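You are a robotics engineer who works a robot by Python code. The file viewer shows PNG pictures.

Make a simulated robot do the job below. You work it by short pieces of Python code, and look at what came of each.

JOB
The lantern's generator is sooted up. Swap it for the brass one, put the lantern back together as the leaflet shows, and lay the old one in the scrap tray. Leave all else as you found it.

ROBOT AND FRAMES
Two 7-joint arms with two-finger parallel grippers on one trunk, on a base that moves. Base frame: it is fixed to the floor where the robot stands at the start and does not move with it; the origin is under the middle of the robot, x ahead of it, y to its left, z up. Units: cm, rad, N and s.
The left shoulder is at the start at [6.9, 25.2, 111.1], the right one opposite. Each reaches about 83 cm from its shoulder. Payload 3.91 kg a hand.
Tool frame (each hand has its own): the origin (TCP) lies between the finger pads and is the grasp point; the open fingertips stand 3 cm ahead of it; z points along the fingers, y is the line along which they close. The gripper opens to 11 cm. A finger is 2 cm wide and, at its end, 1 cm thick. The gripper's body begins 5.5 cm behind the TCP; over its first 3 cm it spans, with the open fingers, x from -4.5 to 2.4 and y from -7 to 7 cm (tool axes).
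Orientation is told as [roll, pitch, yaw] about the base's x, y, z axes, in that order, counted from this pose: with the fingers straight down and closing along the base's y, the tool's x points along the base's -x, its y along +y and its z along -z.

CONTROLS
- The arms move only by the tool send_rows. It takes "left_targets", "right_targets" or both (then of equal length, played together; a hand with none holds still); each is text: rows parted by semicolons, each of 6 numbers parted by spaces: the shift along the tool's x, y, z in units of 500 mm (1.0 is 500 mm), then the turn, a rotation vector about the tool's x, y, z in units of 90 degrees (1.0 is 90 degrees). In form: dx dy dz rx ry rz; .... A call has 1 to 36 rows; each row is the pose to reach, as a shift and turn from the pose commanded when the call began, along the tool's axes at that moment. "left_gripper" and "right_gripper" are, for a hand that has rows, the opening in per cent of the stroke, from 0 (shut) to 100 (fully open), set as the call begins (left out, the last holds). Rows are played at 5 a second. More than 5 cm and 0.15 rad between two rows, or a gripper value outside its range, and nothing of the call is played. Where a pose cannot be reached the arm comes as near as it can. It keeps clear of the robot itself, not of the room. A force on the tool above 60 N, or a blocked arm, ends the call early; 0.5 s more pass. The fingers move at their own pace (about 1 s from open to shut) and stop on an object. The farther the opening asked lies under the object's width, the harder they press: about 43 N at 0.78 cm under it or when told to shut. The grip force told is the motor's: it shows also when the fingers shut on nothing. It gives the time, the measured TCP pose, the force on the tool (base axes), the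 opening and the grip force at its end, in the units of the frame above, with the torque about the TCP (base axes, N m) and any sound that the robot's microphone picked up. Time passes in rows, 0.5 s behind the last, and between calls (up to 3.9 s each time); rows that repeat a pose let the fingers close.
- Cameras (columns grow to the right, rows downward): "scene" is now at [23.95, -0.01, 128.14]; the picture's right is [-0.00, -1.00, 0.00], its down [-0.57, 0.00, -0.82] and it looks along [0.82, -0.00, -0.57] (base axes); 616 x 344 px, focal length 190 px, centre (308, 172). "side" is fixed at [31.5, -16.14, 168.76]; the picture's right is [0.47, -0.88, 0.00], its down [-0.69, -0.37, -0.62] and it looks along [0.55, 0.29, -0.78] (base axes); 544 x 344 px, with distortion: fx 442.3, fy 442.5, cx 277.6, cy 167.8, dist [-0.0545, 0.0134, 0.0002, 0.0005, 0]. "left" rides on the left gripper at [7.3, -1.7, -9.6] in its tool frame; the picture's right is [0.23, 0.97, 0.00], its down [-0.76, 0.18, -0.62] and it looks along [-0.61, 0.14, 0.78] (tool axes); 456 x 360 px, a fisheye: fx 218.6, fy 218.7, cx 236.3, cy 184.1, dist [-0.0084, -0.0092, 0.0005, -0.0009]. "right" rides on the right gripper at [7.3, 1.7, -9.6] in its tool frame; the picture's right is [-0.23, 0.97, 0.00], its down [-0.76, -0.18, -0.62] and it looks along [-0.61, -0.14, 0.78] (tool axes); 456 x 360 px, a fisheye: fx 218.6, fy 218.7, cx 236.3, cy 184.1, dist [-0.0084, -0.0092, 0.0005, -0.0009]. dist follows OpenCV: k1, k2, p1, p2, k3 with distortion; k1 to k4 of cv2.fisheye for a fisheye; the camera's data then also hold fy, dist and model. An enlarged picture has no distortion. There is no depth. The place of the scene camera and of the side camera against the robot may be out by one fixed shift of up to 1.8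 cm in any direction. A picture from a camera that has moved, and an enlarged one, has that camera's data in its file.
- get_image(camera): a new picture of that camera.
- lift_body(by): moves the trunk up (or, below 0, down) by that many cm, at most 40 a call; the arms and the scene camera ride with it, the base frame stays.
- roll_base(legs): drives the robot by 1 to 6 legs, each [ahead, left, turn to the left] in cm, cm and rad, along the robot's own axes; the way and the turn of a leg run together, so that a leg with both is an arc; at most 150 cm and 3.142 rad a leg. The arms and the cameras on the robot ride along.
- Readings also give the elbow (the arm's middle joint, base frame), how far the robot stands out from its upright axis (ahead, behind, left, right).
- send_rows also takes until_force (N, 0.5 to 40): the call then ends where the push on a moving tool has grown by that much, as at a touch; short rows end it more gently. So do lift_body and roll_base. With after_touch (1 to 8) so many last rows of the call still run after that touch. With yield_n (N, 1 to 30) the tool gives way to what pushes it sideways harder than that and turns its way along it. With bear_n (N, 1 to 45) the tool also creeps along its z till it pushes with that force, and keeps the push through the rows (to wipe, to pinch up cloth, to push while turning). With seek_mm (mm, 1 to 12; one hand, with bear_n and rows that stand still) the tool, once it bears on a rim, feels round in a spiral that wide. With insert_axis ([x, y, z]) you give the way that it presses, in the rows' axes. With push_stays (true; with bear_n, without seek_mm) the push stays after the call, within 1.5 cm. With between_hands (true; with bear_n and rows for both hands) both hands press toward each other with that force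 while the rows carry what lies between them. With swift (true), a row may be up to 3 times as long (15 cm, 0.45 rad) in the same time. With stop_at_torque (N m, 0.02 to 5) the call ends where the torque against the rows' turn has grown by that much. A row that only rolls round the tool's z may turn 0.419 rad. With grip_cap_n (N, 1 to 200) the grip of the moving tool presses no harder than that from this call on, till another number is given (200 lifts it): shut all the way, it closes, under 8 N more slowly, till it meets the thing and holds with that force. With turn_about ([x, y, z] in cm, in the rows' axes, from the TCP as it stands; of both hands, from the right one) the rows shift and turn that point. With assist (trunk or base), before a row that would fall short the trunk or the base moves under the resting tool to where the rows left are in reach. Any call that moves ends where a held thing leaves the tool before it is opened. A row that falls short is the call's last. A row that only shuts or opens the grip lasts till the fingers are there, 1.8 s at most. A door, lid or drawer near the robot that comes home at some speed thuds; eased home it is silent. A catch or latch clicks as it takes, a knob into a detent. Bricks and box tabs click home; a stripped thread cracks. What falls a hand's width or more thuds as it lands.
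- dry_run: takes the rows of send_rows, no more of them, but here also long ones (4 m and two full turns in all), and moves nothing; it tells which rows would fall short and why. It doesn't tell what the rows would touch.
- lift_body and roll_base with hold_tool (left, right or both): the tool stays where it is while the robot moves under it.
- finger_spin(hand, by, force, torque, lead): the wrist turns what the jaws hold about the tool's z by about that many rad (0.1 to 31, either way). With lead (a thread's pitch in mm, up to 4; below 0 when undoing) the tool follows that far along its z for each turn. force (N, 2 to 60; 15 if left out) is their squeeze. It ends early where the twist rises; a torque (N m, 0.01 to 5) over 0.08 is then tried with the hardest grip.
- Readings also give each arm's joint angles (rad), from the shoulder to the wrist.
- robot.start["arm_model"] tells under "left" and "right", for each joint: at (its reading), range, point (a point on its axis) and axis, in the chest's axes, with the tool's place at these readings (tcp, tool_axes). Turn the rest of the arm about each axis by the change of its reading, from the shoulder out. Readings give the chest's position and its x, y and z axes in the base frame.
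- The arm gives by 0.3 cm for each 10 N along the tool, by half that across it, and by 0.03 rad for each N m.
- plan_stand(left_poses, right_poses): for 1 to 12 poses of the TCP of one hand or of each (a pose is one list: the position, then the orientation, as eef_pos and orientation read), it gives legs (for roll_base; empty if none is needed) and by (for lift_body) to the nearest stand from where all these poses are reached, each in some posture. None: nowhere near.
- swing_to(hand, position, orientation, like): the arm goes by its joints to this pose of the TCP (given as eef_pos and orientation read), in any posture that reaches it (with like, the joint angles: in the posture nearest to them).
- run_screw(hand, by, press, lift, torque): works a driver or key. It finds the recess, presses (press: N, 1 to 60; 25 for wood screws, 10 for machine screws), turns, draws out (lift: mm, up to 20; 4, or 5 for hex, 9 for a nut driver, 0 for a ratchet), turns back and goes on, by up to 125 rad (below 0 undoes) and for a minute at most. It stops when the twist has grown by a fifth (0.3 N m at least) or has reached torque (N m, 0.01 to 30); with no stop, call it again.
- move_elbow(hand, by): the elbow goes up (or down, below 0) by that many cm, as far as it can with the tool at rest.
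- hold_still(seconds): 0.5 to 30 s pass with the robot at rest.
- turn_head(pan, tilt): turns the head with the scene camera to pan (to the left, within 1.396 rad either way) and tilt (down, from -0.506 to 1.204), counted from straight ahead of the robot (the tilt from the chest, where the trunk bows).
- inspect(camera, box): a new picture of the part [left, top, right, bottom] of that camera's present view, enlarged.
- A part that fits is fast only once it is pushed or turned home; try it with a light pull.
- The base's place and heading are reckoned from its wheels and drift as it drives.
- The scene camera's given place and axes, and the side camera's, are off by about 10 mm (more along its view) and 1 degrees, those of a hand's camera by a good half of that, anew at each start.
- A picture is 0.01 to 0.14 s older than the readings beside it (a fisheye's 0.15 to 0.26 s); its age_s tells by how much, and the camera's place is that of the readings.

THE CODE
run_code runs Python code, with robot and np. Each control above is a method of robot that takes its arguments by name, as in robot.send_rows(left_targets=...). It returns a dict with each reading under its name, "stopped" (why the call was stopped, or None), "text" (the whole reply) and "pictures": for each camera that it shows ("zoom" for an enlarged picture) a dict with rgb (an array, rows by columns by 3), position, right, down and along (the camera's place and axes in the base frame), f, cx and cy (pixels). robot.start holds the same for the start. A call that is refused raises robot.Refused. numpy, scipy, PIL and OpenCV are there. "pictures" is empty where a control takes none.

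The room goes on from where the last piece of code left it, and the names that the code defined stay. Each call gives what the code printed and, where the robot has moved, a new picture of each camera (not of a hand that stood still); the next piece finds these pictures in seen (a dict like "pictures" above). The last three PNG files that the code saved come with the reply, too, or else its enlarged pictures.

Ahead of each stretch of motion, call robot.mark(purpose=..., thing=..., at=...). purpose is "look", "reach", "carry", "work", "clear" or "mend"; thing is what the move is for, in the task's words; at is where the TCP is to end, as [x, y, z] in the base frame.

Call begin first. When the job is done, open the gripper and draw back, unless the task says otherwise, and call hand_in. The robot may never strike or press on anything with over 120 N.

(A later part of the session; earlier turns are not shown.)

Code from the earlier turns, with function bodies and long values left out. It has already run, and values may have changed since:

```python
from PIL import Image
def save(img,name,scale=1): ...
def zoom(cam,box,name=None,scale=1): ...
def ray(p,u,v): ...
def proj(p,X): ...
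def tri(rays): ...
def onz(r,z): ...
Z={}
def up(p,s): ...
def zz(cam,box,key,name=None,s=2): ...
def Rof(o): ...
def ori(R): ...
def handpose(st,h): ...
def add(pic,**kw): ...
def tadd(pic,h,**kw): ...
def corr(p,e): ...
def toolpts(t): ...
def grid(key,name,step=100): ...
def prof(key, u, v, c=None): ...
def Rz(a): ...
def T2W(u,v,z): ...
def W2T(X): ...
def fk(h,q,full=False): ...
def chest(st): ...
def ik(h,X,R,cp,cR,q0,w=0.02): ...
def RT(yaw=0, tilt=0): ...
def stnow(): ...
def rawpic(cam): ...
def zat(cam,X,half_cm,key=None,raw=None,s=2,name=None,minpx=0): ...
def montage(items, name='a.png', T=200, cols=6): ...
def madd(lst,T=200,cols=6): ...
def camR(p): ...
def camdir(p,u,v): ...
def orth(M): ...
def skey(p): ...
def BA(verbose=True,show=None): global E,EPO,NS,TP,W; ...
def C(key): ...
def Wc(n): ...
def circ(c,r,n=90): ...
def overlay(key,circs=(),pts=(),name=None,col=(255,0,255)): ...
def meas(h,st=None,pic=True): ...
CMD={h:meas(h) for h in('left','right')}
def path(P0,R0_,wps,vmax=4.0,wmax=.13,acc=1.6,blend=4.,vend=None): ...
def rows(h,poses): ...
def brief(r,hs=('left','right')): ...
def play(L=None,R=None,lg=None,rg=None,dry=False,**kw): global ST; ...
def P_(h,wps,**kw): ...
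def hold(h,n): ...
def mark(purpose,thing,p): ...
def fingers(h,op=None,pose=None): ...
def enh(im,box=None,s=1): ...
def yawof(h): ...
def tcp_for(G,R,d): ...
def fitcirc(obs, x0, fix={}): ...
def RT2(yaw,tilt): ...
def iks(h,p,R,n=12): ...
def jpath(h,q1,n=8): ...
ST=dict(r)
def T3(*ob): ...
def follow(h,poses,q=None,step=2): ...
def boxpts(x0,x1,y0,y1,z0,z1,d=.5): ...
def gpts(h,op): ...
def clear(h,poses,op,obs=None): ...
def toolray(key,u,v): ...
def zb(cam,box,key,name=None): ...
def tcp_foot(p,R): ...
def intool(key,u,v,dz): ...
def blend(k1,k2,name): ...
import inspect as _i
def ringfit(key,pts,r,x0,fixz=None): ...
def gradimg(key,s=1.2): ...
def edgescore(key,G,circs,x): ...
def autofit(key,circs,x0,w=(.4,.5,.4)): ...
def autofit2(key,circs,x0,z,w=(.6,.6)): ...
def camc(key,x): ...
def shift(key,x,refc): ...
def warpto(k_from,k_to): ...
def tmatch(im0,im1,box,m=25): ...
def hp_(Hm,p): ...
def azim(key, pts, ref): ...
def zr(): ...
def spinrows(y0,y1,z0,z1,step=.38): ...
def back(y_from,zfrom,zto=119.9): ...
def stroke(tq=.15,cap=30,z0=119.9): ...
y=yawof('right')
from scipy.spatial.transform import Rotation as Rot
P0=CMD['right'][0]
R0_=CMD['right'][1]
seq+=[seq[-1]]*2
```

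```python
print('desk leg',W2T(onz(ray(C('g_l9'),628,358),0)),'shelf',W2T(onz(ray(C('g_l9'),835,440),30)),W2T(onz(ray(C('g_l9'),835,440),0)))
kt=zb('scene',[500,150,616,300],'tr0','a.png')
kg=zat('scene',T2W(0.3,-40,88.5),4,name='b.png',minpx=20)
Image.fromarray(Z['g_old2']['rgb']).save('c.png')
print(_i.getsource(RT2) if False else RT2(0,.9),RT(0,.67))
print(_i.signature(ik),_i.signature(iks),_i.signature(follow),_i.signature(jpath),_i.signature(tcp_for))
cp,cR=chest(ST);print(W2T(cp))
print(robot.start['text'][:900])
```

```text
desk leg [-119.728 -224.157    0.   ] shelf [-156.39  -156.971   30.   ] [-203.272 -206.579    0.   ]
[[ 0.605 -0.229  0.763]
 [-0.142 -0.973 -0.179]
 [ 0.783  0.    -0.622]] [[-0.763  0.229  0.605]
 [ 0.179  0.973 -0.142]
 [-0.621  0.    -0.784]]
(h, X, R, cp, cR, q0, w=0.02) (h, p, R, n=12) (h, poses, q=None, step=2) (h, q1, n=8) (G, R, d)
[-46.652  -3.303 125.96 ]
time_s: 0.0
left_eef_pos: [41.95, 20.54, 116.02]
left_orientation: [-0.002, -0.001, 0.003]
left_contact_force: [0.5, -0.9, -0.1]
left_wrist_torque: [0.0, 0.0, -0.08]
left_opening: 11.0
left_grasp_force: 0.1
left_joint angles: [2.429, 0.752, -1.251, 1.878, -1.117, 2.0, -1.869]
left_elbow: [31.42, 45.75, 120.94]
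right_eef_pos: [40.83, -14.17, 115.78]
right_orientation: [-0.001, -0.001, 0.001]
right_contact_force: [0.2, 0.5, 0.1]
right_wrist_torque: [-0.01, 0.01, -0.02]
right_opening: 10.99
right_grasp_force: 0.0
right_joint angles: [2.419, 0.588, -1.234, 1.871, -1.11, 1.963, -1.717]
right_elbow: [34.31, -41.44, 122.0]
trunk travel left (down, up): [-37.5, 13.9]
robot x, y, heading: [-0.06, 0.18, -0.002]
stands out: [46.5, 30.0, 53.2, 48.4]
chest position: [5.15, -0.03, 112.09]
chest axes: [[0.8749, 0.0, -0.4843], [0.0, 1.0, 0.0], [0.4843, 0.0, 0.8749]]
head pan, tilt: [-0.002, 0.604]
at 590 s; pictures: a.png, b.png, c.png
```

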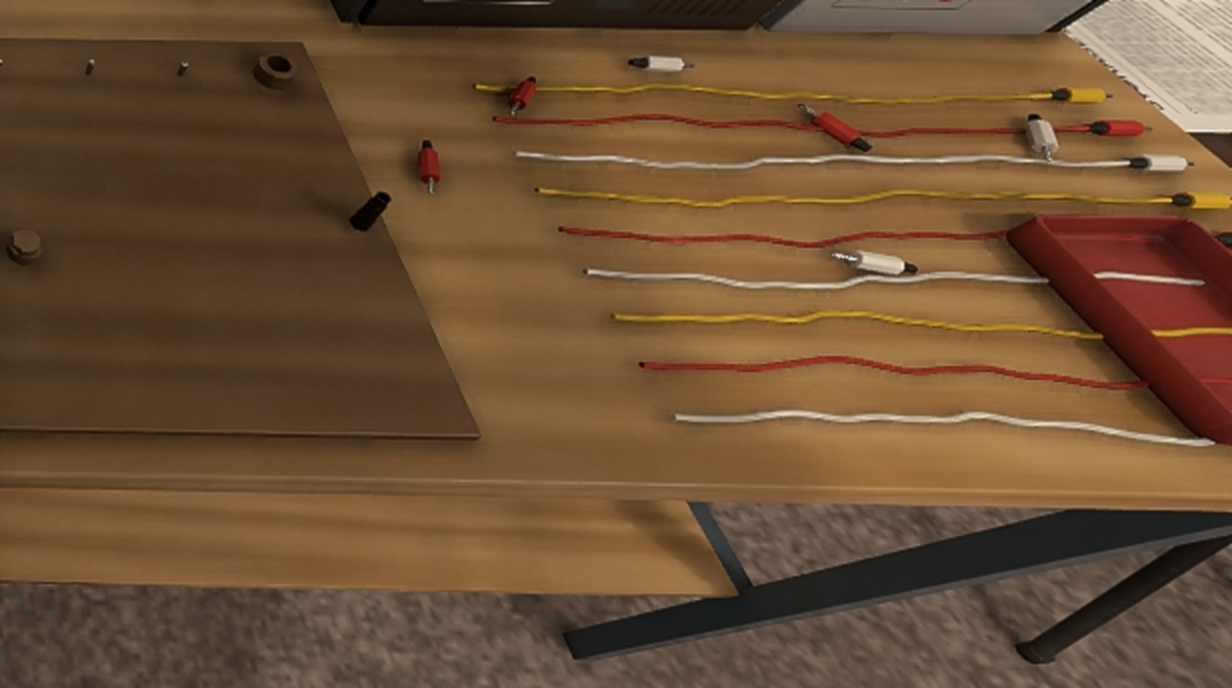

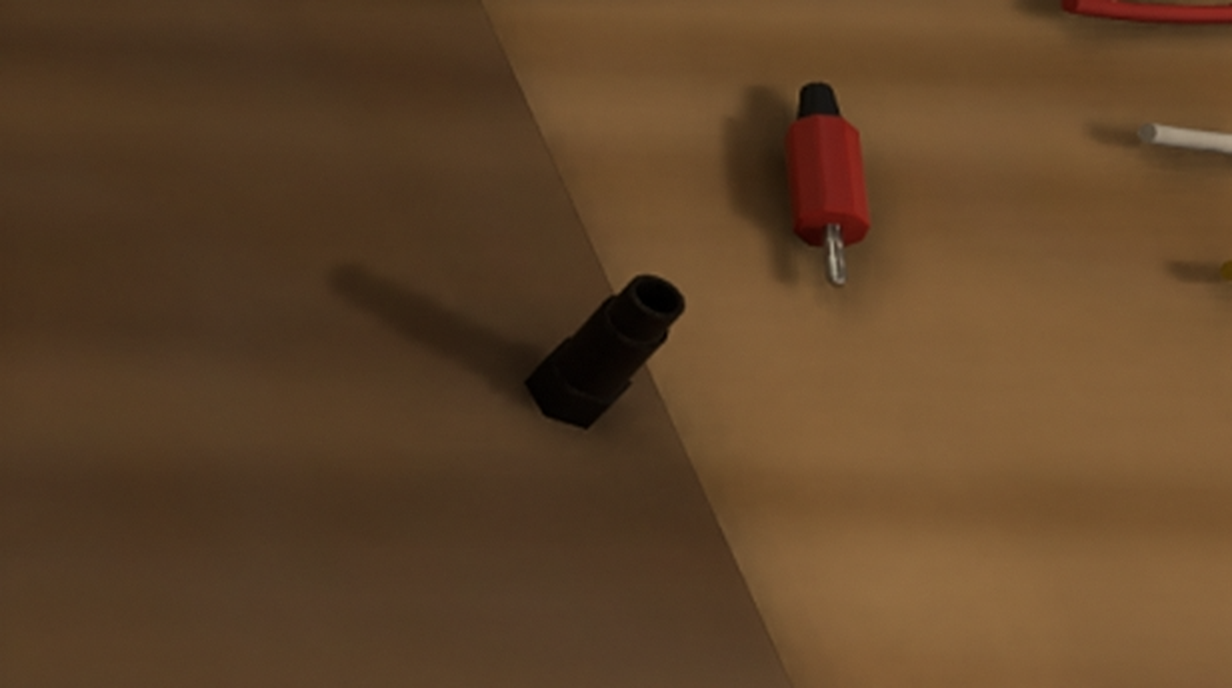

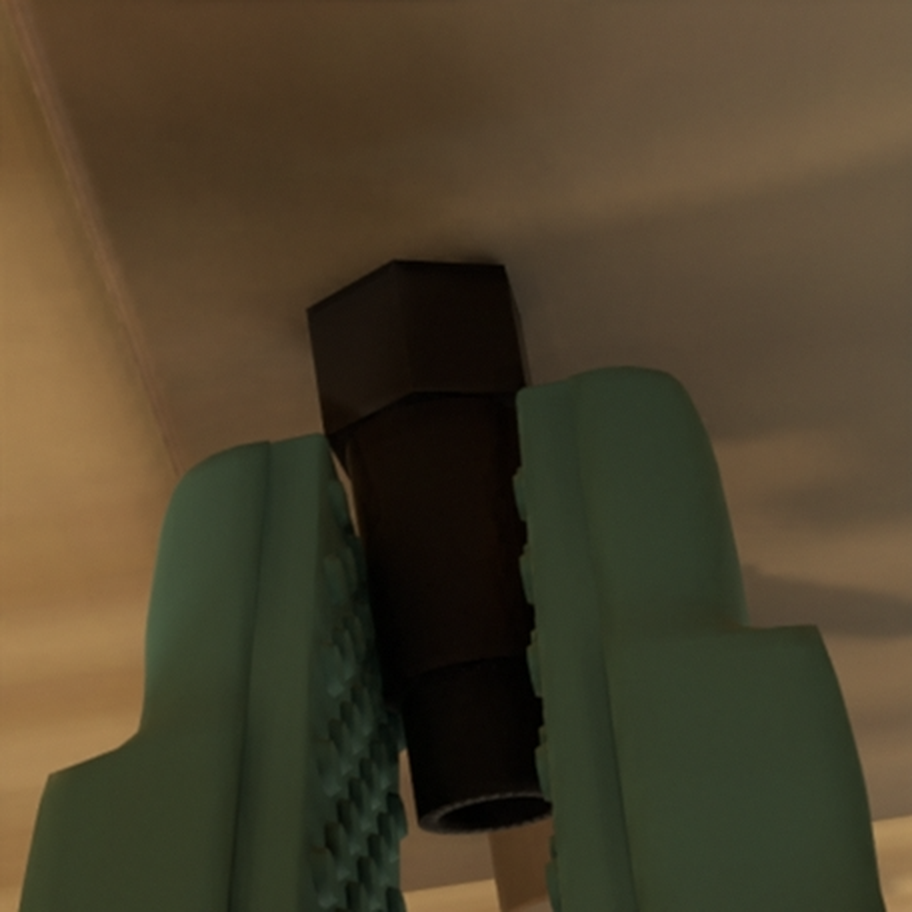

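```python
c=C('tr0')
for nm,px,z in(('far-left rim',(1037,217),88.3),('far-right rim',(1197,221),88.3),('left base far',(1006,236),86.1),('left base near',(1215,442),86.1),('leg foot',(570,655),0),('stool foot',(1035,655),0)):
    print(nm,W2T(onz(ray(c,*px),z)))
print('gen foot',W2T(onz(ray(C(kg),572,392),86.5)))
R1=RT2(0,.9);R2=RT(0,.67)
def tcpT(G,R,d): return T2W(*G)-R[:,2]*d
for D in (30,36,42,48):
    for nm,G,R in(('pick',(0.3,-40+D,88.4),R1),('lay',(-5.5,-92+D,87.6),R2)):
        P=W2T(tcpT(G,R,2.4));sol=iks('right',P,R)
        print(D,nm,np.round(P,1),sol if not isinstance(sol,list) else [np.round(s,2) if isinstance(s,np.ndarray) else s for s in sol[:3]])
```

```text
far-left rim [  0.651 -85.521  88.3  ]
far-right rim [  0.513 -96.202  88.3  ]
left base far [  0.446 -85.536  86.1  ]
left base near [-13.764 -86.162  86.1  ]
leg foot [ -14.126 -104.328    0.   ]
stool foot [ -13.053 -167.669    0.   ]
gen foot [  0.51  -40.216  86.5  ]
30 pick [ -1.6 -10.   89.9] [array([ 1.58,  0.26, -2.23,  1.93, -2.86,  1.4 ,  2.19]), array([ 0.2 ,  0.03, -0.62,  1.93,  2.68,  1.23,  0.63]), array([ 0.75,  0.42, -1.28,  1.93, -0.16, -1.46, -1.82])]
30 lay [ -7.  -62.   89.5] [array([-0.67,  1.48,  0.2 ,  1.67, -1.93,  0.31, -2.85]), array([ 0.27,  1.59, -0.83,  1.67,  1.15, -0.21,  0.44]), array([1.67, 0.22, 2.22, 1.67, 2.33, 1.28, 0.9 ])]
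36 pick [-1.6 -4.  89.9] [array([ 1.5 ,  0.14, -2.12,  1.81, -2.82,  1.45,  2.11]), array([ 0.28, -0.06, -0.75,  1.81,  2.59,  1.27,  0.74]), array([ 0.75,  0.24, -1.29,  1.81, -0.21, -1.5 , -1.83])]
36 lay [ -7.  -56.   89.5] [array([ 0.25,  1.57, -0.8 ,  1.85, -2.49,  0.35, -2.19]), array([-0.62,  1.64,  0.01,  1.85,  0.53, -0.31,  1.13]), array([1.72, 0.09, 2.28, 1.85, 2.41, 1.27, 0.83])]
42 pick [-1.6  2.  89.9] [array([ 1.47, -0.03, -2.09,  1.65, -2.75,  1.46,  2.09]), array([ 0.37, -0.15, -0.86,  1.65,  2.54,  1.31,  0.87]), array([ 0.81,  0.08, -1.36,  1.65, -0.21, -1.53, -1.77])]
42 lay [ -7.  -50.   89.5] [array([-0.16,  1.41, -0.29,  2.  , -2.58,  0.6 , -2.21]), array([ 1.78, -0.03,  2.37,  2.  ,  2.51,  1.24,  0.75]), array([-0.25,  0.95,  0.14,  2.  ,  0.71, -0.91,  0.34])]
48 pick [-1.6  8.  89.9] [array([ 1.42, -0.19, -2.04,  1.45, -2.71,  1.44,  2.02]), array([ 0.48, -0.25, -0.97,  1.45,  2.53,  1.34,  1.01]), array([ 0.89, -0.09, -1.45,  1.45, -0.15, -1.52, -1.69])]
48 lay [ -7.  -44.   89.5] [array([ 0.02,  1.28, -0.43,  2.11, -2.69,  0.81, -2.17]), array([ 0.26,  1.37, -0.74,  2.11,  0.41, -0.76,  1.12]), array([ 1.85, -0.14,  2.5 ,  2.11,  2.62,  1.19,  0.68])]
at 590 s; pictures: none, as the robot has not moved
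```

```python
D=34
p=W2T(CMD['right'][0]);Rn=CMD['right'][1]
def TT(G,R,d=2.4): return W2T(tcpT(G,R,d))
pk=TT((0.4,-40.1+D,88.4),R1);ly=TT((-6.3,-91+D,87.6),R2)
Rroll=lambda R,a:R@Rot.from_rotvec([0,0,a]).as_matrix()
Rm=Rot.from_matrix(Rroll(RT2(0,.78),-np.pi/2)).as_matrix()
seq=P_('right',[((p[0],p[1],127),Rn,1),((pk[0]-4,pk[1],pk[2]+8),R1,1),(pk,R1,0.01),((pk[0]-2,pk[1],pk[2]+12),R1,4),((-6,(pk[1]+ly[1])/2,104),Rm,4),((ly[0],ly[1],ly[2]+9),R2,3),(ly,R2)],vmax=9,wmax=.3,acc=9)
print(len(seq));rr=play(R=seq,dry=True)
f=follow('right',seq,step=2)
print(f if not isinstance(f,(list,tuple)) else [np.round(x,2) if isinstance(x,np.ndarray) else x for x in f])
print([j['range'] for j in robot.start['arm_model']['right']['joints']] if 'joints' in robot.start['arm_model']['right'] else robot.start['arm_model']['right'])
Ll=P_('left',[((-20,20,118),RT(0))]);play(L=Ll,dry=True);
```

```text
19
19 right hand would fall short: row 16, 17, 18, 19 (row 16: joint 3, 7 at its end (1 is at the shoulder); short by 0.6 cm and 0.89 rad; another posture of the arm reaches the last pose; with assist the robot looks for a place from which the rows are in reach)
[ -0.    0.2 125.9] cam [  5.  -5. 135.] wr [ -0.   0. 145.] elb [-15. -26. 142.] [ 2.23  0.03 -1.76  1.19 -1.02  1.61  1.7 ] 0.0
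[ -2.9  -3.1 111.7] cam [ -1.  -6. 123.] wr [-12.  -2. 129.] elb [-13. -32. 136.] [ 2.04  0.19 -1.82  1.88 -1.78  1.42  2.01] 0.0
[-4.2 -6.1 95.4] cam [ -7.  -8. 107.] wr [-19.  -6. 107.] elb [-12. -32. 122.] [ 1.63  0.2  -2.11  2.04 -2.74  1.56  2.15] 0.0
[ -3.3  -6.5 100.6] cam [ -6.  -8. 112.] wr [-18.  -6. 112.] elb [-12. -34. 126.] [ 1.75  0.23 -2.06  2.11 -2.62  1.55  2.11] 0.0
[ -4.4 -15.4 102.7] cam [ -7. -13. 114.] wr [-19. -16. 115.] elb [-16. -45. 125.] [ 1.72  0.6  -1.98  2.34 -2.7   1.51  1.35] 0.0
[ -5.3 -25.  103.5] cam [ -9. -19. 113.] wr [-19. -25. 117.] elb [-26. -55. 119.] [ 1.38  1.02 -1.59  2.46 -2.72  1.42  0.36] 0.0
[ -6.2 -34.5 103.4] cam [-13. -27. 111.] wr [-19. -35. 117.] elb [-37. -60. 118.] [ 0.76  1.32 -0.91  2.45 -2.6   1.21 -0.56] 0.0
[ -6.9 -44.1 101.3] cam [-16. -38. 106.] wr [-19. -45. 115.] elb [-43. -62. 126.] [ 0.8   1.62 -1.07  2.31 -2.48  0.77 -1.24] 0.0
[ -7.6 -53.7  99.2] cam [-19. -51. 102.] wr [-20. -54. 114.] elb [-45. -62. 130.] [ 0.61  1.76 -1.    2.08 -2.26  0.46 -2.08] 0.0
[ -7.8 -57.   89.5] cam [-19. -55.  92.] wr [-20. -57. 104.] elb [-43. -62. 124.] [ 0.48  1.59 -1.06  1.84 -2.5   0.31 -2.18] 0.0
[ -7.8 -57.   89.5] cam [-19. -55.  92.] wr [-20. -57. 104.] elb [-43. -62. 124.] [ 0.48  1.59 -1.06  1.84 -2.5   0.31 -2.18] 0.0
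[ 0.48   1.595 -1.06   1.843 -2.5    0.31  -2.175]
{'at': [2.41903, 0.58887, -1.23465, 1.87064, -1.1102, 1.96332, -1.71688], 'range': [[-1.15192, 2.96706], [-0.40143, 2.56563], [-2.56563, 2.56563], [0.03491, 2.51327], [-2.86234, 2.86234], [-2.00713, 2.00713], [-3.00197, 3.00197]], 'point': [[2.0, -18.2, 0.0], [2.0, -25.2, 0.0], [7.49, -30.75, 6.23], [20.6, -41.33, 22.59], [21.6, -33.24, 28.85], [20.19, -14.15, 37.21], [22.85, -14.15, 32.4]], 'axis': [[0.0, -1.0, 0.0], [0.7501, 0.0, -0.6613], [0.55, -0.5554, 0.6238], [-0.8293, -0.2743, 0.4869], [-0.0676, 0.9141, 0.3999], [-0.8656, 0.1457, -0.4791], [0.4843, 0.0, -0.8749]], 'slides': [False, False, False, False, False, False, False], 'tcp': [29.39, -14.14, 20.59], 'tool_axes': [[-0.8749, 0.0001, -0.4843], [0.0001, 1.0, 0.0001], [0.4843, 0.0, -0.8749]]}
7 every row is in reach
at 590 s; pictures: scene, side
```

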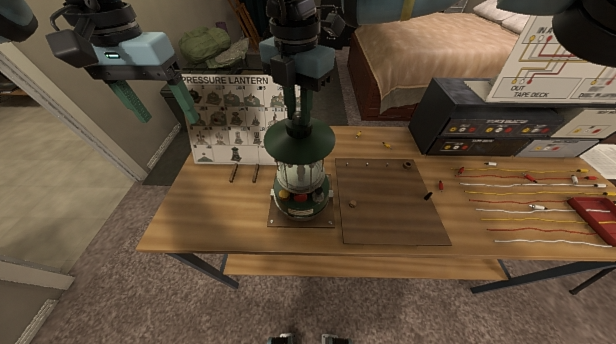

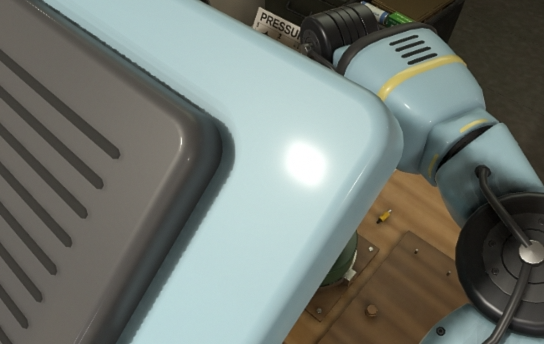

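```python
def variant(D1,D2,du,y1,y2,t1=.9,show=False):
    R1=RT2(y1,t1);R2=RT(y2,np.pi/2-t1)
    pk=TT((0.4+du,-40.1+D1,88.4),R1);ly=TT((-6.3+du,-91+D2,87.6),R2)
    Rm=Rroll(RT2((y1+y2)/2,.78),-np.pi/2)
    a=W2T(T2W(*pk)-R1[:,2]*5)
    seq=P_('right',[((p[0],p[1],127),Rn,1),((a[0],a[1],a[2]+10),R1,1),(pk,R1,0.01),((pk[0],pk[1],pk[2]+10),R1,4),((ly[0]+3,(pk[1]+ly[1])/2,106),Rm,4),((ly[0],ly[1],ly[2]+13),R2,3),(ly,R2)],vmax=6,wmax=.25,acc=9)
    print((D1,D2,du,y1,y2,t1),end=' ');rr=play(R=seq,dry=True)
    if show: follow('right',seq,step=3)
    return seq
variant(0,52,0,0,.15,show=True)
variant(0,60,0,-.3,.15)
variant(0,60,0,0,.3)
variant(0,60,0,.3,.3)
variant(34,34,8,0,-.3)
variant(42,42,8,0,0)
variant(46,46,6,.3,0);
```

```text
(0, 52, 0, 0, 0.15, 0.9) 29 right hand would fall short: row 10, 24, 25 (row 10: joint 5 at its end (1 is at the shoulder); short by 1.5 cm and 0.017 rad; another posture of the arm reaches the last pose; with assist the robot looks for a place from which the rows are in reach)
[ -0.    0.2 125.5] cam [  5.  -5. 135.] wr [ -0.   0. 144.] elb [-15. -27. 142.] [ 2.22  0.03 -1.76  1.2  -1.03  1.61  1.7 ] 0.0
[ -1.8 -13.5 118.9] cam [  1. -17. 130.] wr [ -7. -12. 137.] elb [-17. -42. 139.] [ 2.16  0.5  -1.76  1.91 -1.49  1.47  1.77] 0.0
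[ -3.8 -28.4 110. ] cam [ -4. -31. 122.] wr [-15. -27. 125.] elb [-26. -56. 126.] [ 1.73  1.07 -1.61  2.38 -2.22  1.45  1.54] 0.0
[ -4.3 -40.1  99.3] cam [ -7. -42. 111.] wr [-19. -40. 111.] elb [-46. -51. 101.] [-0.05  0.74  0.08  2.31 -2.71  1.15  0.46] 0.0
[ -1.5 -40.1  97.4] cam [ -4. -42. 109.] wr [-16. -40. 109.] elb [-44. -51. 101.] [ 0.03  0.73 -0.01  2.19 -2.74  1.1   0.46] 0.0
[ -2.8 -39.9 102.3] cam [ -6. -37. 114.] wr [-17. -41. 115.] elb [-43. -57. 109.] [ 0.07  1.05 -0.07  2.29 -2.57  1.09  0.08] 0.0
[ -4.2 -39.7 105. ] cam [ -9. -34. 114.] wr [-18. -41. 118.] elb [-42. -61. 117.] [ 0.13  1.31 -0.15  2.35 -2.43  1.05 -0.47] 0.0
[ -5.6 -39.5 105. ] cam [-14. -33. 111.] wr [-19. -41. 119.] elb [-42. -61. 119.] [ 0.05  1.39 -0.09  2.37 -2.36  1.01 -1.17] 0.0
[ -7.  -39.3 103.4] cam [-18. -36. 107.] wr [-19. -41. 118.] elb [-40. -62. 127.] [-0.32  1.66  0.11  2.38 -2.39  0.8  -1.66] 0.0
[ -7.8 -39.2  95.3] cam [-20. -39.  98.] wr [-19. -41. 110.] elb [-35. -60. 129.] [-0.85  1.84  0.31  2.29 -2.8   0.68 -1.68] 0.01
[ -7.8 -39.2  89.5] cam [-20. -39.  92.] wr [-18. -41. 106.] elb [-32. -60. 127.] [-1.15  1.9   0.5   2.16 -2.86  0.62 -1.61] 1.43
(0, 60, 0, -0.3, 0.15, 0.9) 29 right hand would fall short: row 10, 11, 12, 13, 24, 25, 26, 27 (row 10: joint 5 at its end (1 is at the shoulder); short by 5.1 cm and 0.017 rad; another posture of the arm reaches the last pose; with assist the robot looks for a place from which the rows are in reach)
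(0, 60, 0, 0, 0.3, 0.9) 29 right hand would fall short: row 10, 24, 25 (row 10: joint 5 at its end (1 is at the shoulder); short by 2.5 cm and 0.017 rad; another posture of the arm reaches the last pose; with assist the robot looks for a place from which the rows are in reach)
(0, 60, 0, 0.3, 0.3, 0.9) 29 right hand would fall short: row 24, 25 (row 24: joint 6, 7 at its end (1 is at the shoulder); short by 0.3 cm and 0.611 rad; another posture of the arm reaches the last pose; with assist the robot looks for a place from which the rows are in reach)
(34, 34, 8, 0, -0.3, 0.9) 24 right hand would fall short: row 21, 22 (row 21: joint 5, 7 at its end (1 is at the shoulder); short by 0.1 cm and 0.157 rad; another posture of the arm reaches the last pose; with assist the robot looks for a place from which the rows are in reach)
(42, 42, 8, 0, 0, 0.9) 25 right hand would fall short: row 21, 22 (row 21: joint 5, 7 at its end (1 is at the shoulder); short by 0.1 cm and 0.192 rad; another posture of the arm reaches the last pose; with assist the robot looks for a place from which the rows are in reach)
(46, 46, 6, 0.3, 0, 0.9) 25 right hand would fall short: row 21, 22 (row 21: joint 7 at its end (1 is at the shoulder); short by 0.8 cm and 1.169 rad; another posture of the arm reaches the last pose; with assist the robot looks for a place from which the rows are in reach)
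at 590 s; pictures: scene, side
```

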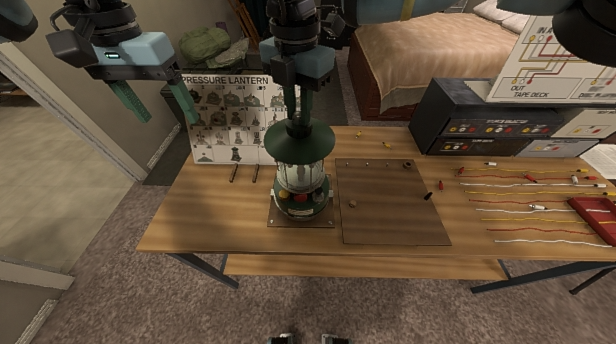

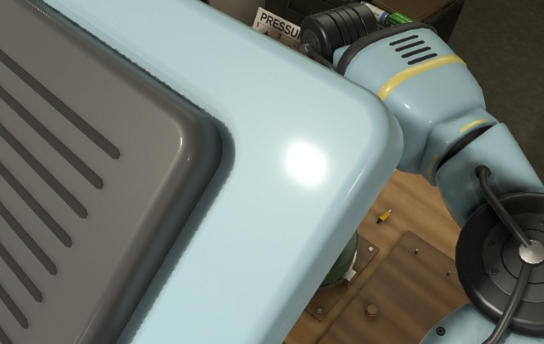

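```python
def variant2(D,du,y1,y2,t1=.9,show=False):
    R1=RT2(y1,t1);R2=RT(y2,np.pi/2-t1)
    pk=TT((0.4+du,-40.1+D,88.4),R1);ly=TT((-6.3+du,-91+D,87.6),R2)
    a=W2T(T2W(*pk)-R1[:,2]*5)
    seq=P_('right',[((p[0],p[1],127),Rn,1),((a[0],a[1],a[2]+8),R1,1),(pk,R1,0.01),((pk[0],pk[1],pk[2]+10),R1,4),((ly[0],ly[1],ly[2]+10),R2,3),(ly,R2)],vmax=5,wmax=.2,acc=9)
    print((D,du,y1,y2,t1),end=' ');rr=play(R=seq,dry=True)
    if show: follow('right',seq,step=3)
    return seq
variant2(34,0,1.571,-1.571,show=True)
variant2(30,0,1.571,-1.571)
variant2(34,0,1.3,-1.571)
variant2(30,0,1.571,-1.3)
variant2(38,0,1.571,-1.571);
```

```text
(34, 0, 1.571, -1.571, 0.9) 29 every row is in reach
[ -0.    0.2 124.6] cam [  5.  -5. 134.] wr [ -0.   0. 144.] elb [-15. -27. 141.] [ 2.21  0.04 -1.76  1.22 -1.04  1.6   1.71] 0.0
[  0.1  -2.5 121.3] cam [  5.  -7. 131.] wr [ -3.  -5. 140.] elb [-14. -34. 138.] [ 2.1   0.27 -1.65  1.58 -1.33  1.39  1.45] 0.0
[  0.2  -5.7 114.4] cam [  5.  -9. 125.] wr [ -5. -13. 131.] elb [-14. -43. 129.] [ 1.8   0.53 -1.53  1.87 -1.65  1.16  0.98] 0.0
[  0.3  -8.9 107.5] cam [  3. -12. 119.] wr [ -3. -21. 122.] elb [-18. -48. 119.] [ 1.43  0.71 -1.35  1.9  -1.66  0.94  0.15] 0.0
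[  0.4 -11.7 100.3] cam [  2. -15. 112.] wr [  0. -27. 112.] elb [-21. -49. 113.] [ 1.17  0.73 -1.23  1.69 -1.29  0.93 -0.91] 0.0
[ 0.4 -8.  93.6] cam [  2. -11. 105.] wr [  0. -23. 105.] elb [-21. -45. 109.] [ 1.07  0.61 -1.25  1.56 -1.38  0.86 -0.97] 0.0
[ -0.8 -16.5  99.8] cam [  1. -16. 112.] wr [ -1. -27. 115.] elb [-21. -51. 117.] [ 1.32  0.81 -1.36  1.78 -1.44  1.06 -0.74] 0.0
[ -2.9 -31.2  99.7] cam [ -1. -25. 110.] wr [ -3. -34. 119.] elb [-25. -55. 122.] [ 1.55  1.02 -1.59  1.88 -1.61  1.35 -0.71] 0.0
[ -4.9 -45.8  99.6] cam [ -3. -36. 106.] wr [ -5. -39. 117.] elb [-29. -58. 124.] [ 1.66  1.16 -1.77  1.91 -1.92  1.6  -0.78] 0.0
[ -6.3 -55.5  94.4] cam [ -5. -44.  97.] wr [ -6. -44. 109.] elb [-30. -58. 122.] [ 1.49  1.2  -1.8   1.81 -2.28  1.61 -0.82] 0.0
[ -6.3 -55.5  89.5] cam [ -5. -44.  92.] wr [ -6. -44. 104.] elb [-29. -58. 120.] [ 1.37  1.15 -1.79  1.72 -2.33  1.53 -0.77] 0.0
(30, 0, 1.571, -1.571, 0.9) 29 every row is in reach
(34, 0, 1.3, -1.571, 0.9) 28 every row is in reach
(30, 0, 1.571, -1.3, 0.9) 29 every row is in reach
(38, 0, 1.571, -1.571, 0.9) 29 every row is in reach
at 590 s; pictures: scene, side
```

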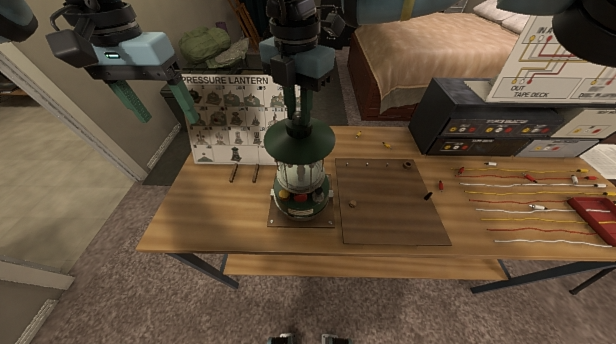

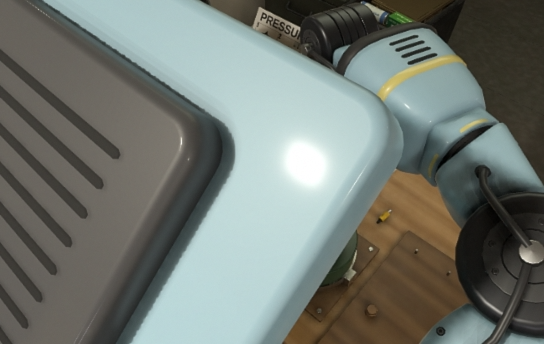

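```python
p=W2T(CMD['right'][0]);yn=yawof('right')-2*np.pi;print(yn)
CMD['right']=(CMD['right'][0],CMD['right'][1])
mark('clear','nut',(-3,-8,127))
Rr=hold('right',2)+P_('right',[((p[0],p[1],126),RT(yn+.5),2),((-3,-8,127),RT(-1.571))],wmax=.145)
Ll=P_('left',[((-20,20,118),RT(0))],vmax=2.5)
print(len(Rr),[np.round(W2T(a),1).tolist() for a,b in Rr])
rr=play(L=Ll,R=Rr,dry=True)
if 'every row' in rr['text']:
    r=play(L=Ll,R=Rr,rg=33)
    kf=zat('scene',T2W(0,0,104),18,name='a.png');kf2=zat('scene',T2W(0,0,116.5),4,name='b.png');kf3=zat('left',T2W(0,0,104),14,name='c.png')
```

```text
-3.7127650040217217
19 [[-0.0, 0.2, 119.7], [-0.0, 0.2, 119.7], [-0.0, 0.2, 120.2], [-0.0, 0.2, 121.4], [-0.0, 0.2, 123.2], [-0.0, 0.2, 125.0], [-0.1, -0.1, 126.0], [-0.4, -0.9, 126.1], [-0.7, -1.6, 126.2], [-0.9, -2.3, 126.3], [-1.2, -3.0, 126.4], [-1.4, -3.7, 126.5], [-1.7, -4.4, 126.6], [-2.0, -5.2, 126.7], [-2.2, -5.9, 126.7], [-2.5, -6.6, 126.8], [-2.7, -7.3, 126.9], [-2.9, -7.8, 127.0], [-3.0, -8.0, 127.0]]
19 every row is in reach
t 594.5 stopped: None
left T [-19.91  20.01 117.82] ori [ 0.001  0.    -0.003] err [ 0.09  0.01 -0.18] F [-0.  -0.7  0.5] M [-0.    0.01  0.03] open 7.99 grip 0.1 q [2.079, 1.065, -1.522, 2.457, -1.162, 1.667, -1.731]
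right T [ -3.01  -8.04 126.96] ori [ 0.005  0.    -1.566] err [-0.01 -0.04 -0.04] F [ 0.6  0.  -0.5] M [-0.01 -0.    0.  ] open 3.72 grip 0.0 q [2.087, 0.312, -1.48, 1.522, -1.211, 1.787, -0.307]
  > left joints allow a turn about the tool's z of: [1.222, -4.887]
  > right joints allow a turn about the tool's z of: [3.84, -2.618]
at 595 s; pictures: scene, right, left, side, a.png, b.png, c.png
```

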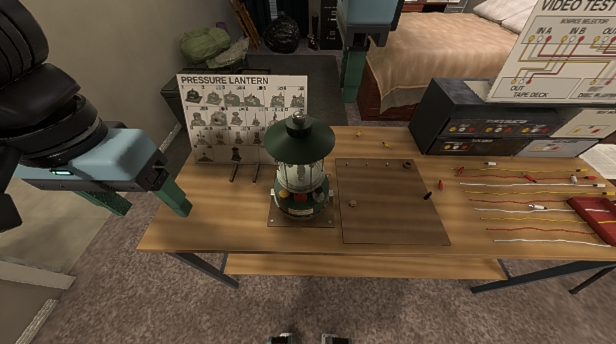

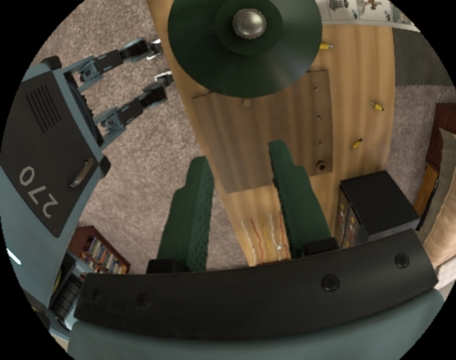

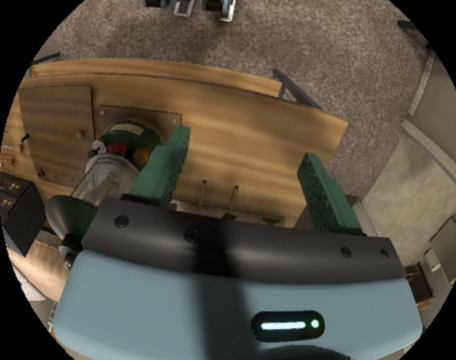

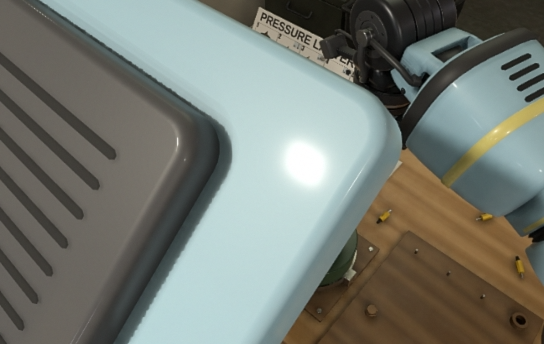

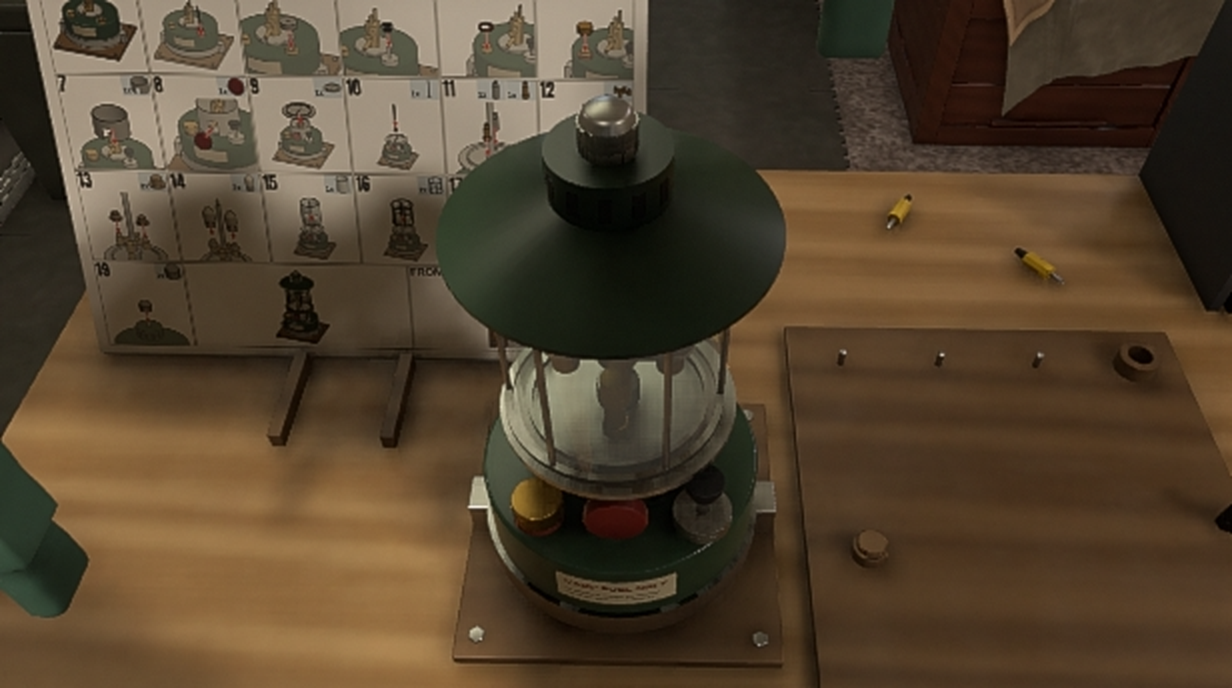

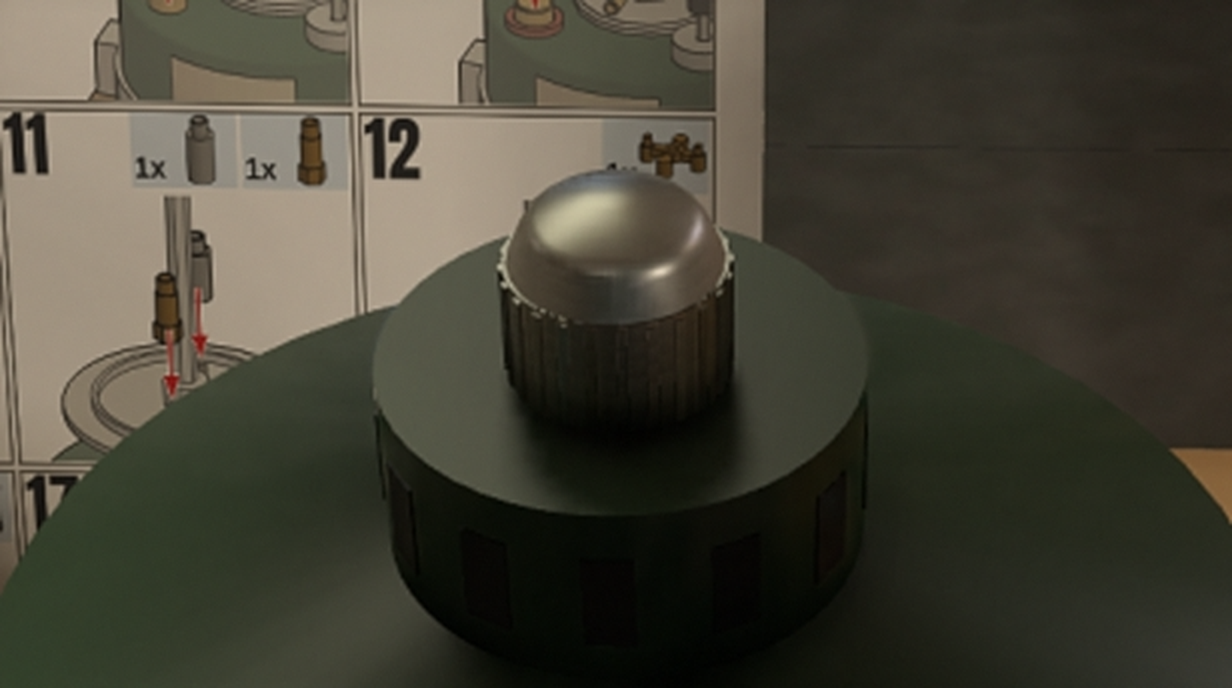

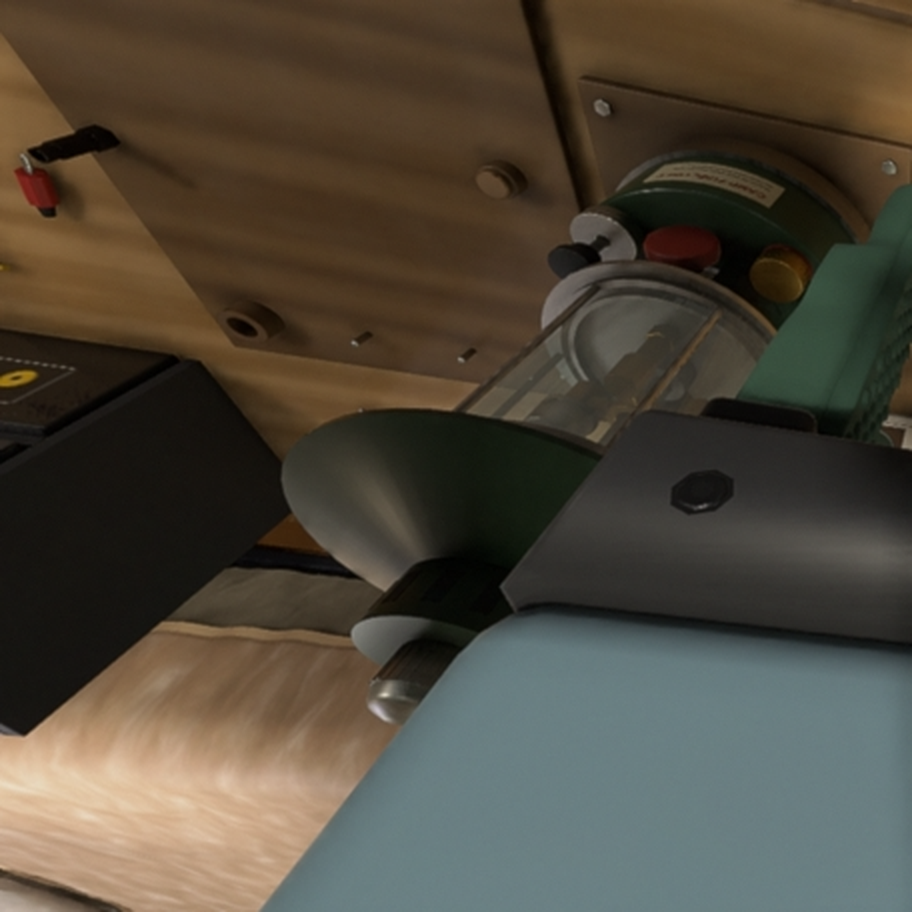

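```python
L_=[]
for k,pz in Z.items():
    try:
        if pz.get('cam')=='scene' and pz.get('ep')==1 and pz['st'].get('time_s',pz['st'].get('time',0))<200:
            c=C(k);uv=proj(c,T2W(0,0,117.5))[0];h,w=pz['rgb'].shape[:2]
            if 0<uv[0]<w and 0<uv[1]<h: L_.append((k,pz['st'].get('time_s'),round(pz['f']),np.round(W2T(c['position']),1).tolist()))
    except Exception as e: pass
print(L_[:25]);print(list(Z[kf]['st'].keys()))
```

```text
[('z75', None, 2689, [-31.4, -2.4, 139.2]), ('z78', None, 2903, [-31.4, -2.4, 139.2]), ('z80', None, 2897, [-31.4, -2.4, 139.2]), ('z82', None, 2910, [-31.5, -2.4, 139.2]), ('z86', None, 2910, [-31.5, -2.4, 139.2]), ('z87', None, 2910, [-31.5, -2.4, 139.2]), ('z88', None, 2910, [-31.5, -2.4, 139.2]), ('z90', None, 2238, [-31.2, -2.4, 139.0]), ('z92', None, 2257, [-31.5, -2.4, 139.2]), ('z93', None, 2257, [-31.5, -2.4, 139.2]), ('z94', None, 2910, [-31.4, -2.4, 139.2]), ('z95', None, 2897, [-31.3, -2.4, 139.1]), ('z98', None, 2619, [-31.5, -2.4, 139.3]), ('z119', None, 1548, [-31.6, -2.4, 139.3]), ('z120', None, 2024, [-31.6, -2.4, 139.3]), ('z123', None, 3688, [-33.1, -2.4, 140.2]), ('z129', None, 1607, [-32.2, -2.4, 139.6]), ('z131', None, 1607, [-32.2, -2.4, 139.6]), ('z132', None, 1605, [-32.2, -2.4, 139.6]), ('z133', None, 1887, [-32.2, -2.4, 139.7]), ('z150', None, 2359, [-32.4, -2.4, 139.8]), ('z165', None, 1659, [-32.4, -2.4, 139.8]), ('z172', None, 1900, [-32.5, -2.4, 139.8]), ('z174', None, 1447, [-32.4, -2.4, 139.8]), ('z175', None, 1960, [-32.4, -2.4, 139.8])]
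['left_eef_pos', 'left_orientation', 'right_eef_pos', 'right_orientation']
at 595 s; pictures: none, as the robot has not moved
```

```python
for k,nm in(('z75','a.png'),(kf2,'b.png')):
    xc,s=autofit(k,[(0,2.78)],[0,0,116.3],(.5,.5,.35))
    G=gradimg(k);zs=np.arange(117.4,118.1,.01);sc=[edgescore(k,G,[(0,1.24)],[xc[0],xc[1],z]) for z in zs];zk=zs[int(np.argmax(sc))]
    print(k,xc,s,'knurl top',zk,zk-xc[2])
    overlay(k,[(*xc,2.78),(xc[0],xc[1],zk,1.24),(*xc,1.28)],name=nm)
```

```text
z75 [ -0.041   0.002 116.324] 0.025816256930653925 knurl top 117.71000000000016 1.3861891665335122
z219 [ -0.025  -0.031 116.322] 0.023805368465352743 knurl top 117.66000000000014 1.3382734887366752
at 595 s; pictures: a.png, b.png
```

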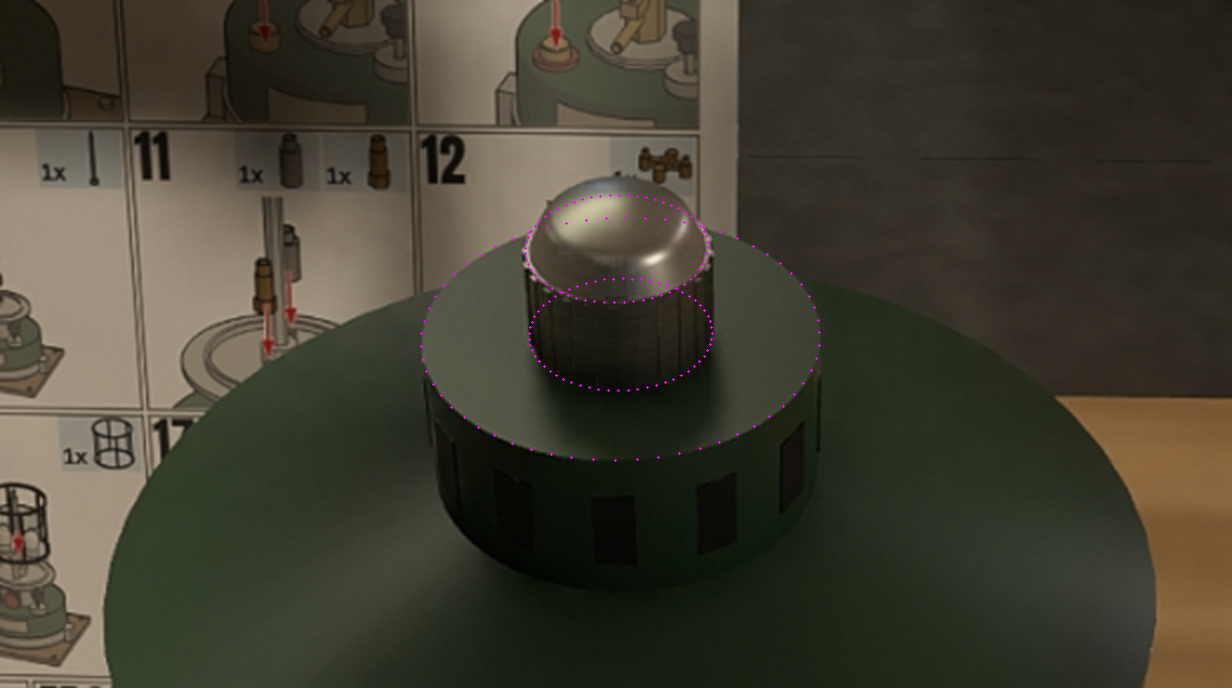

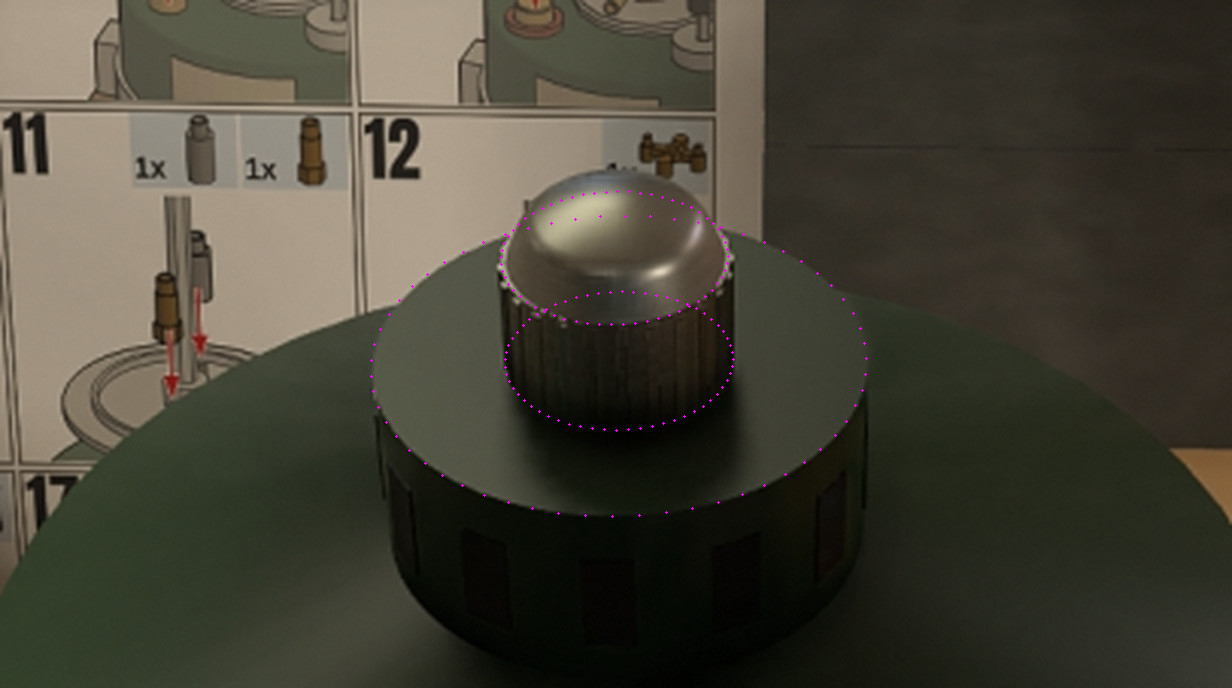

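```python
mark('reach','old generator',(-3,-40,127))
r=robot.roll_base(legs=[[0,-32,0]]);ST=dict(r)
print(r['stopped']);print(r['text'][-420:])
for h in('left','right'):CMD[h]=meas(h);print(h,W2T(CMD[h][0]),yawof(h))
kg=zat('scene',T2W(0.4,-40.2,88.3),5,name='a.png',minpx=22);kt=zat('scene',T2W(-6.5,-91,87.5),12,name='b.png');kq=zat('scene',T2W(0,0,104),18,name='c.png');print(kg,kt,kq)
```

```text
None
ght_grasp_force: 0.1
right_joint angles: [2.087, 0.311, -1.48, 1.522, -1.211, 1.787, -0.305]
right_elbow: [43.13, -62.58, 138.29]
trunk travel left (down, up): [-51.2, 0.2]
robot x, y, heading: [20.32, -24.69, -0.229]
stands out: [47.8, 28.0, 59.0, 39.3]
chest position: [18.94, -24.15, 126.11]
chest axes: [[0.9658, -0.2234, -0.1314], [0.2256, 0.9742, 0.0018], [0.1276, -0.0313, 0.9913]]
head pan, tilt: [-0.002, 0.901]
left [-19.862 -11.922 117.888] -0.002559748068639561
right [ -2.771 -40.153 126.977] -1.5677090110581435
z221 z222 z223
at 598 s; pictures: scene, right, left, side, a.png, b.png, c.png
```

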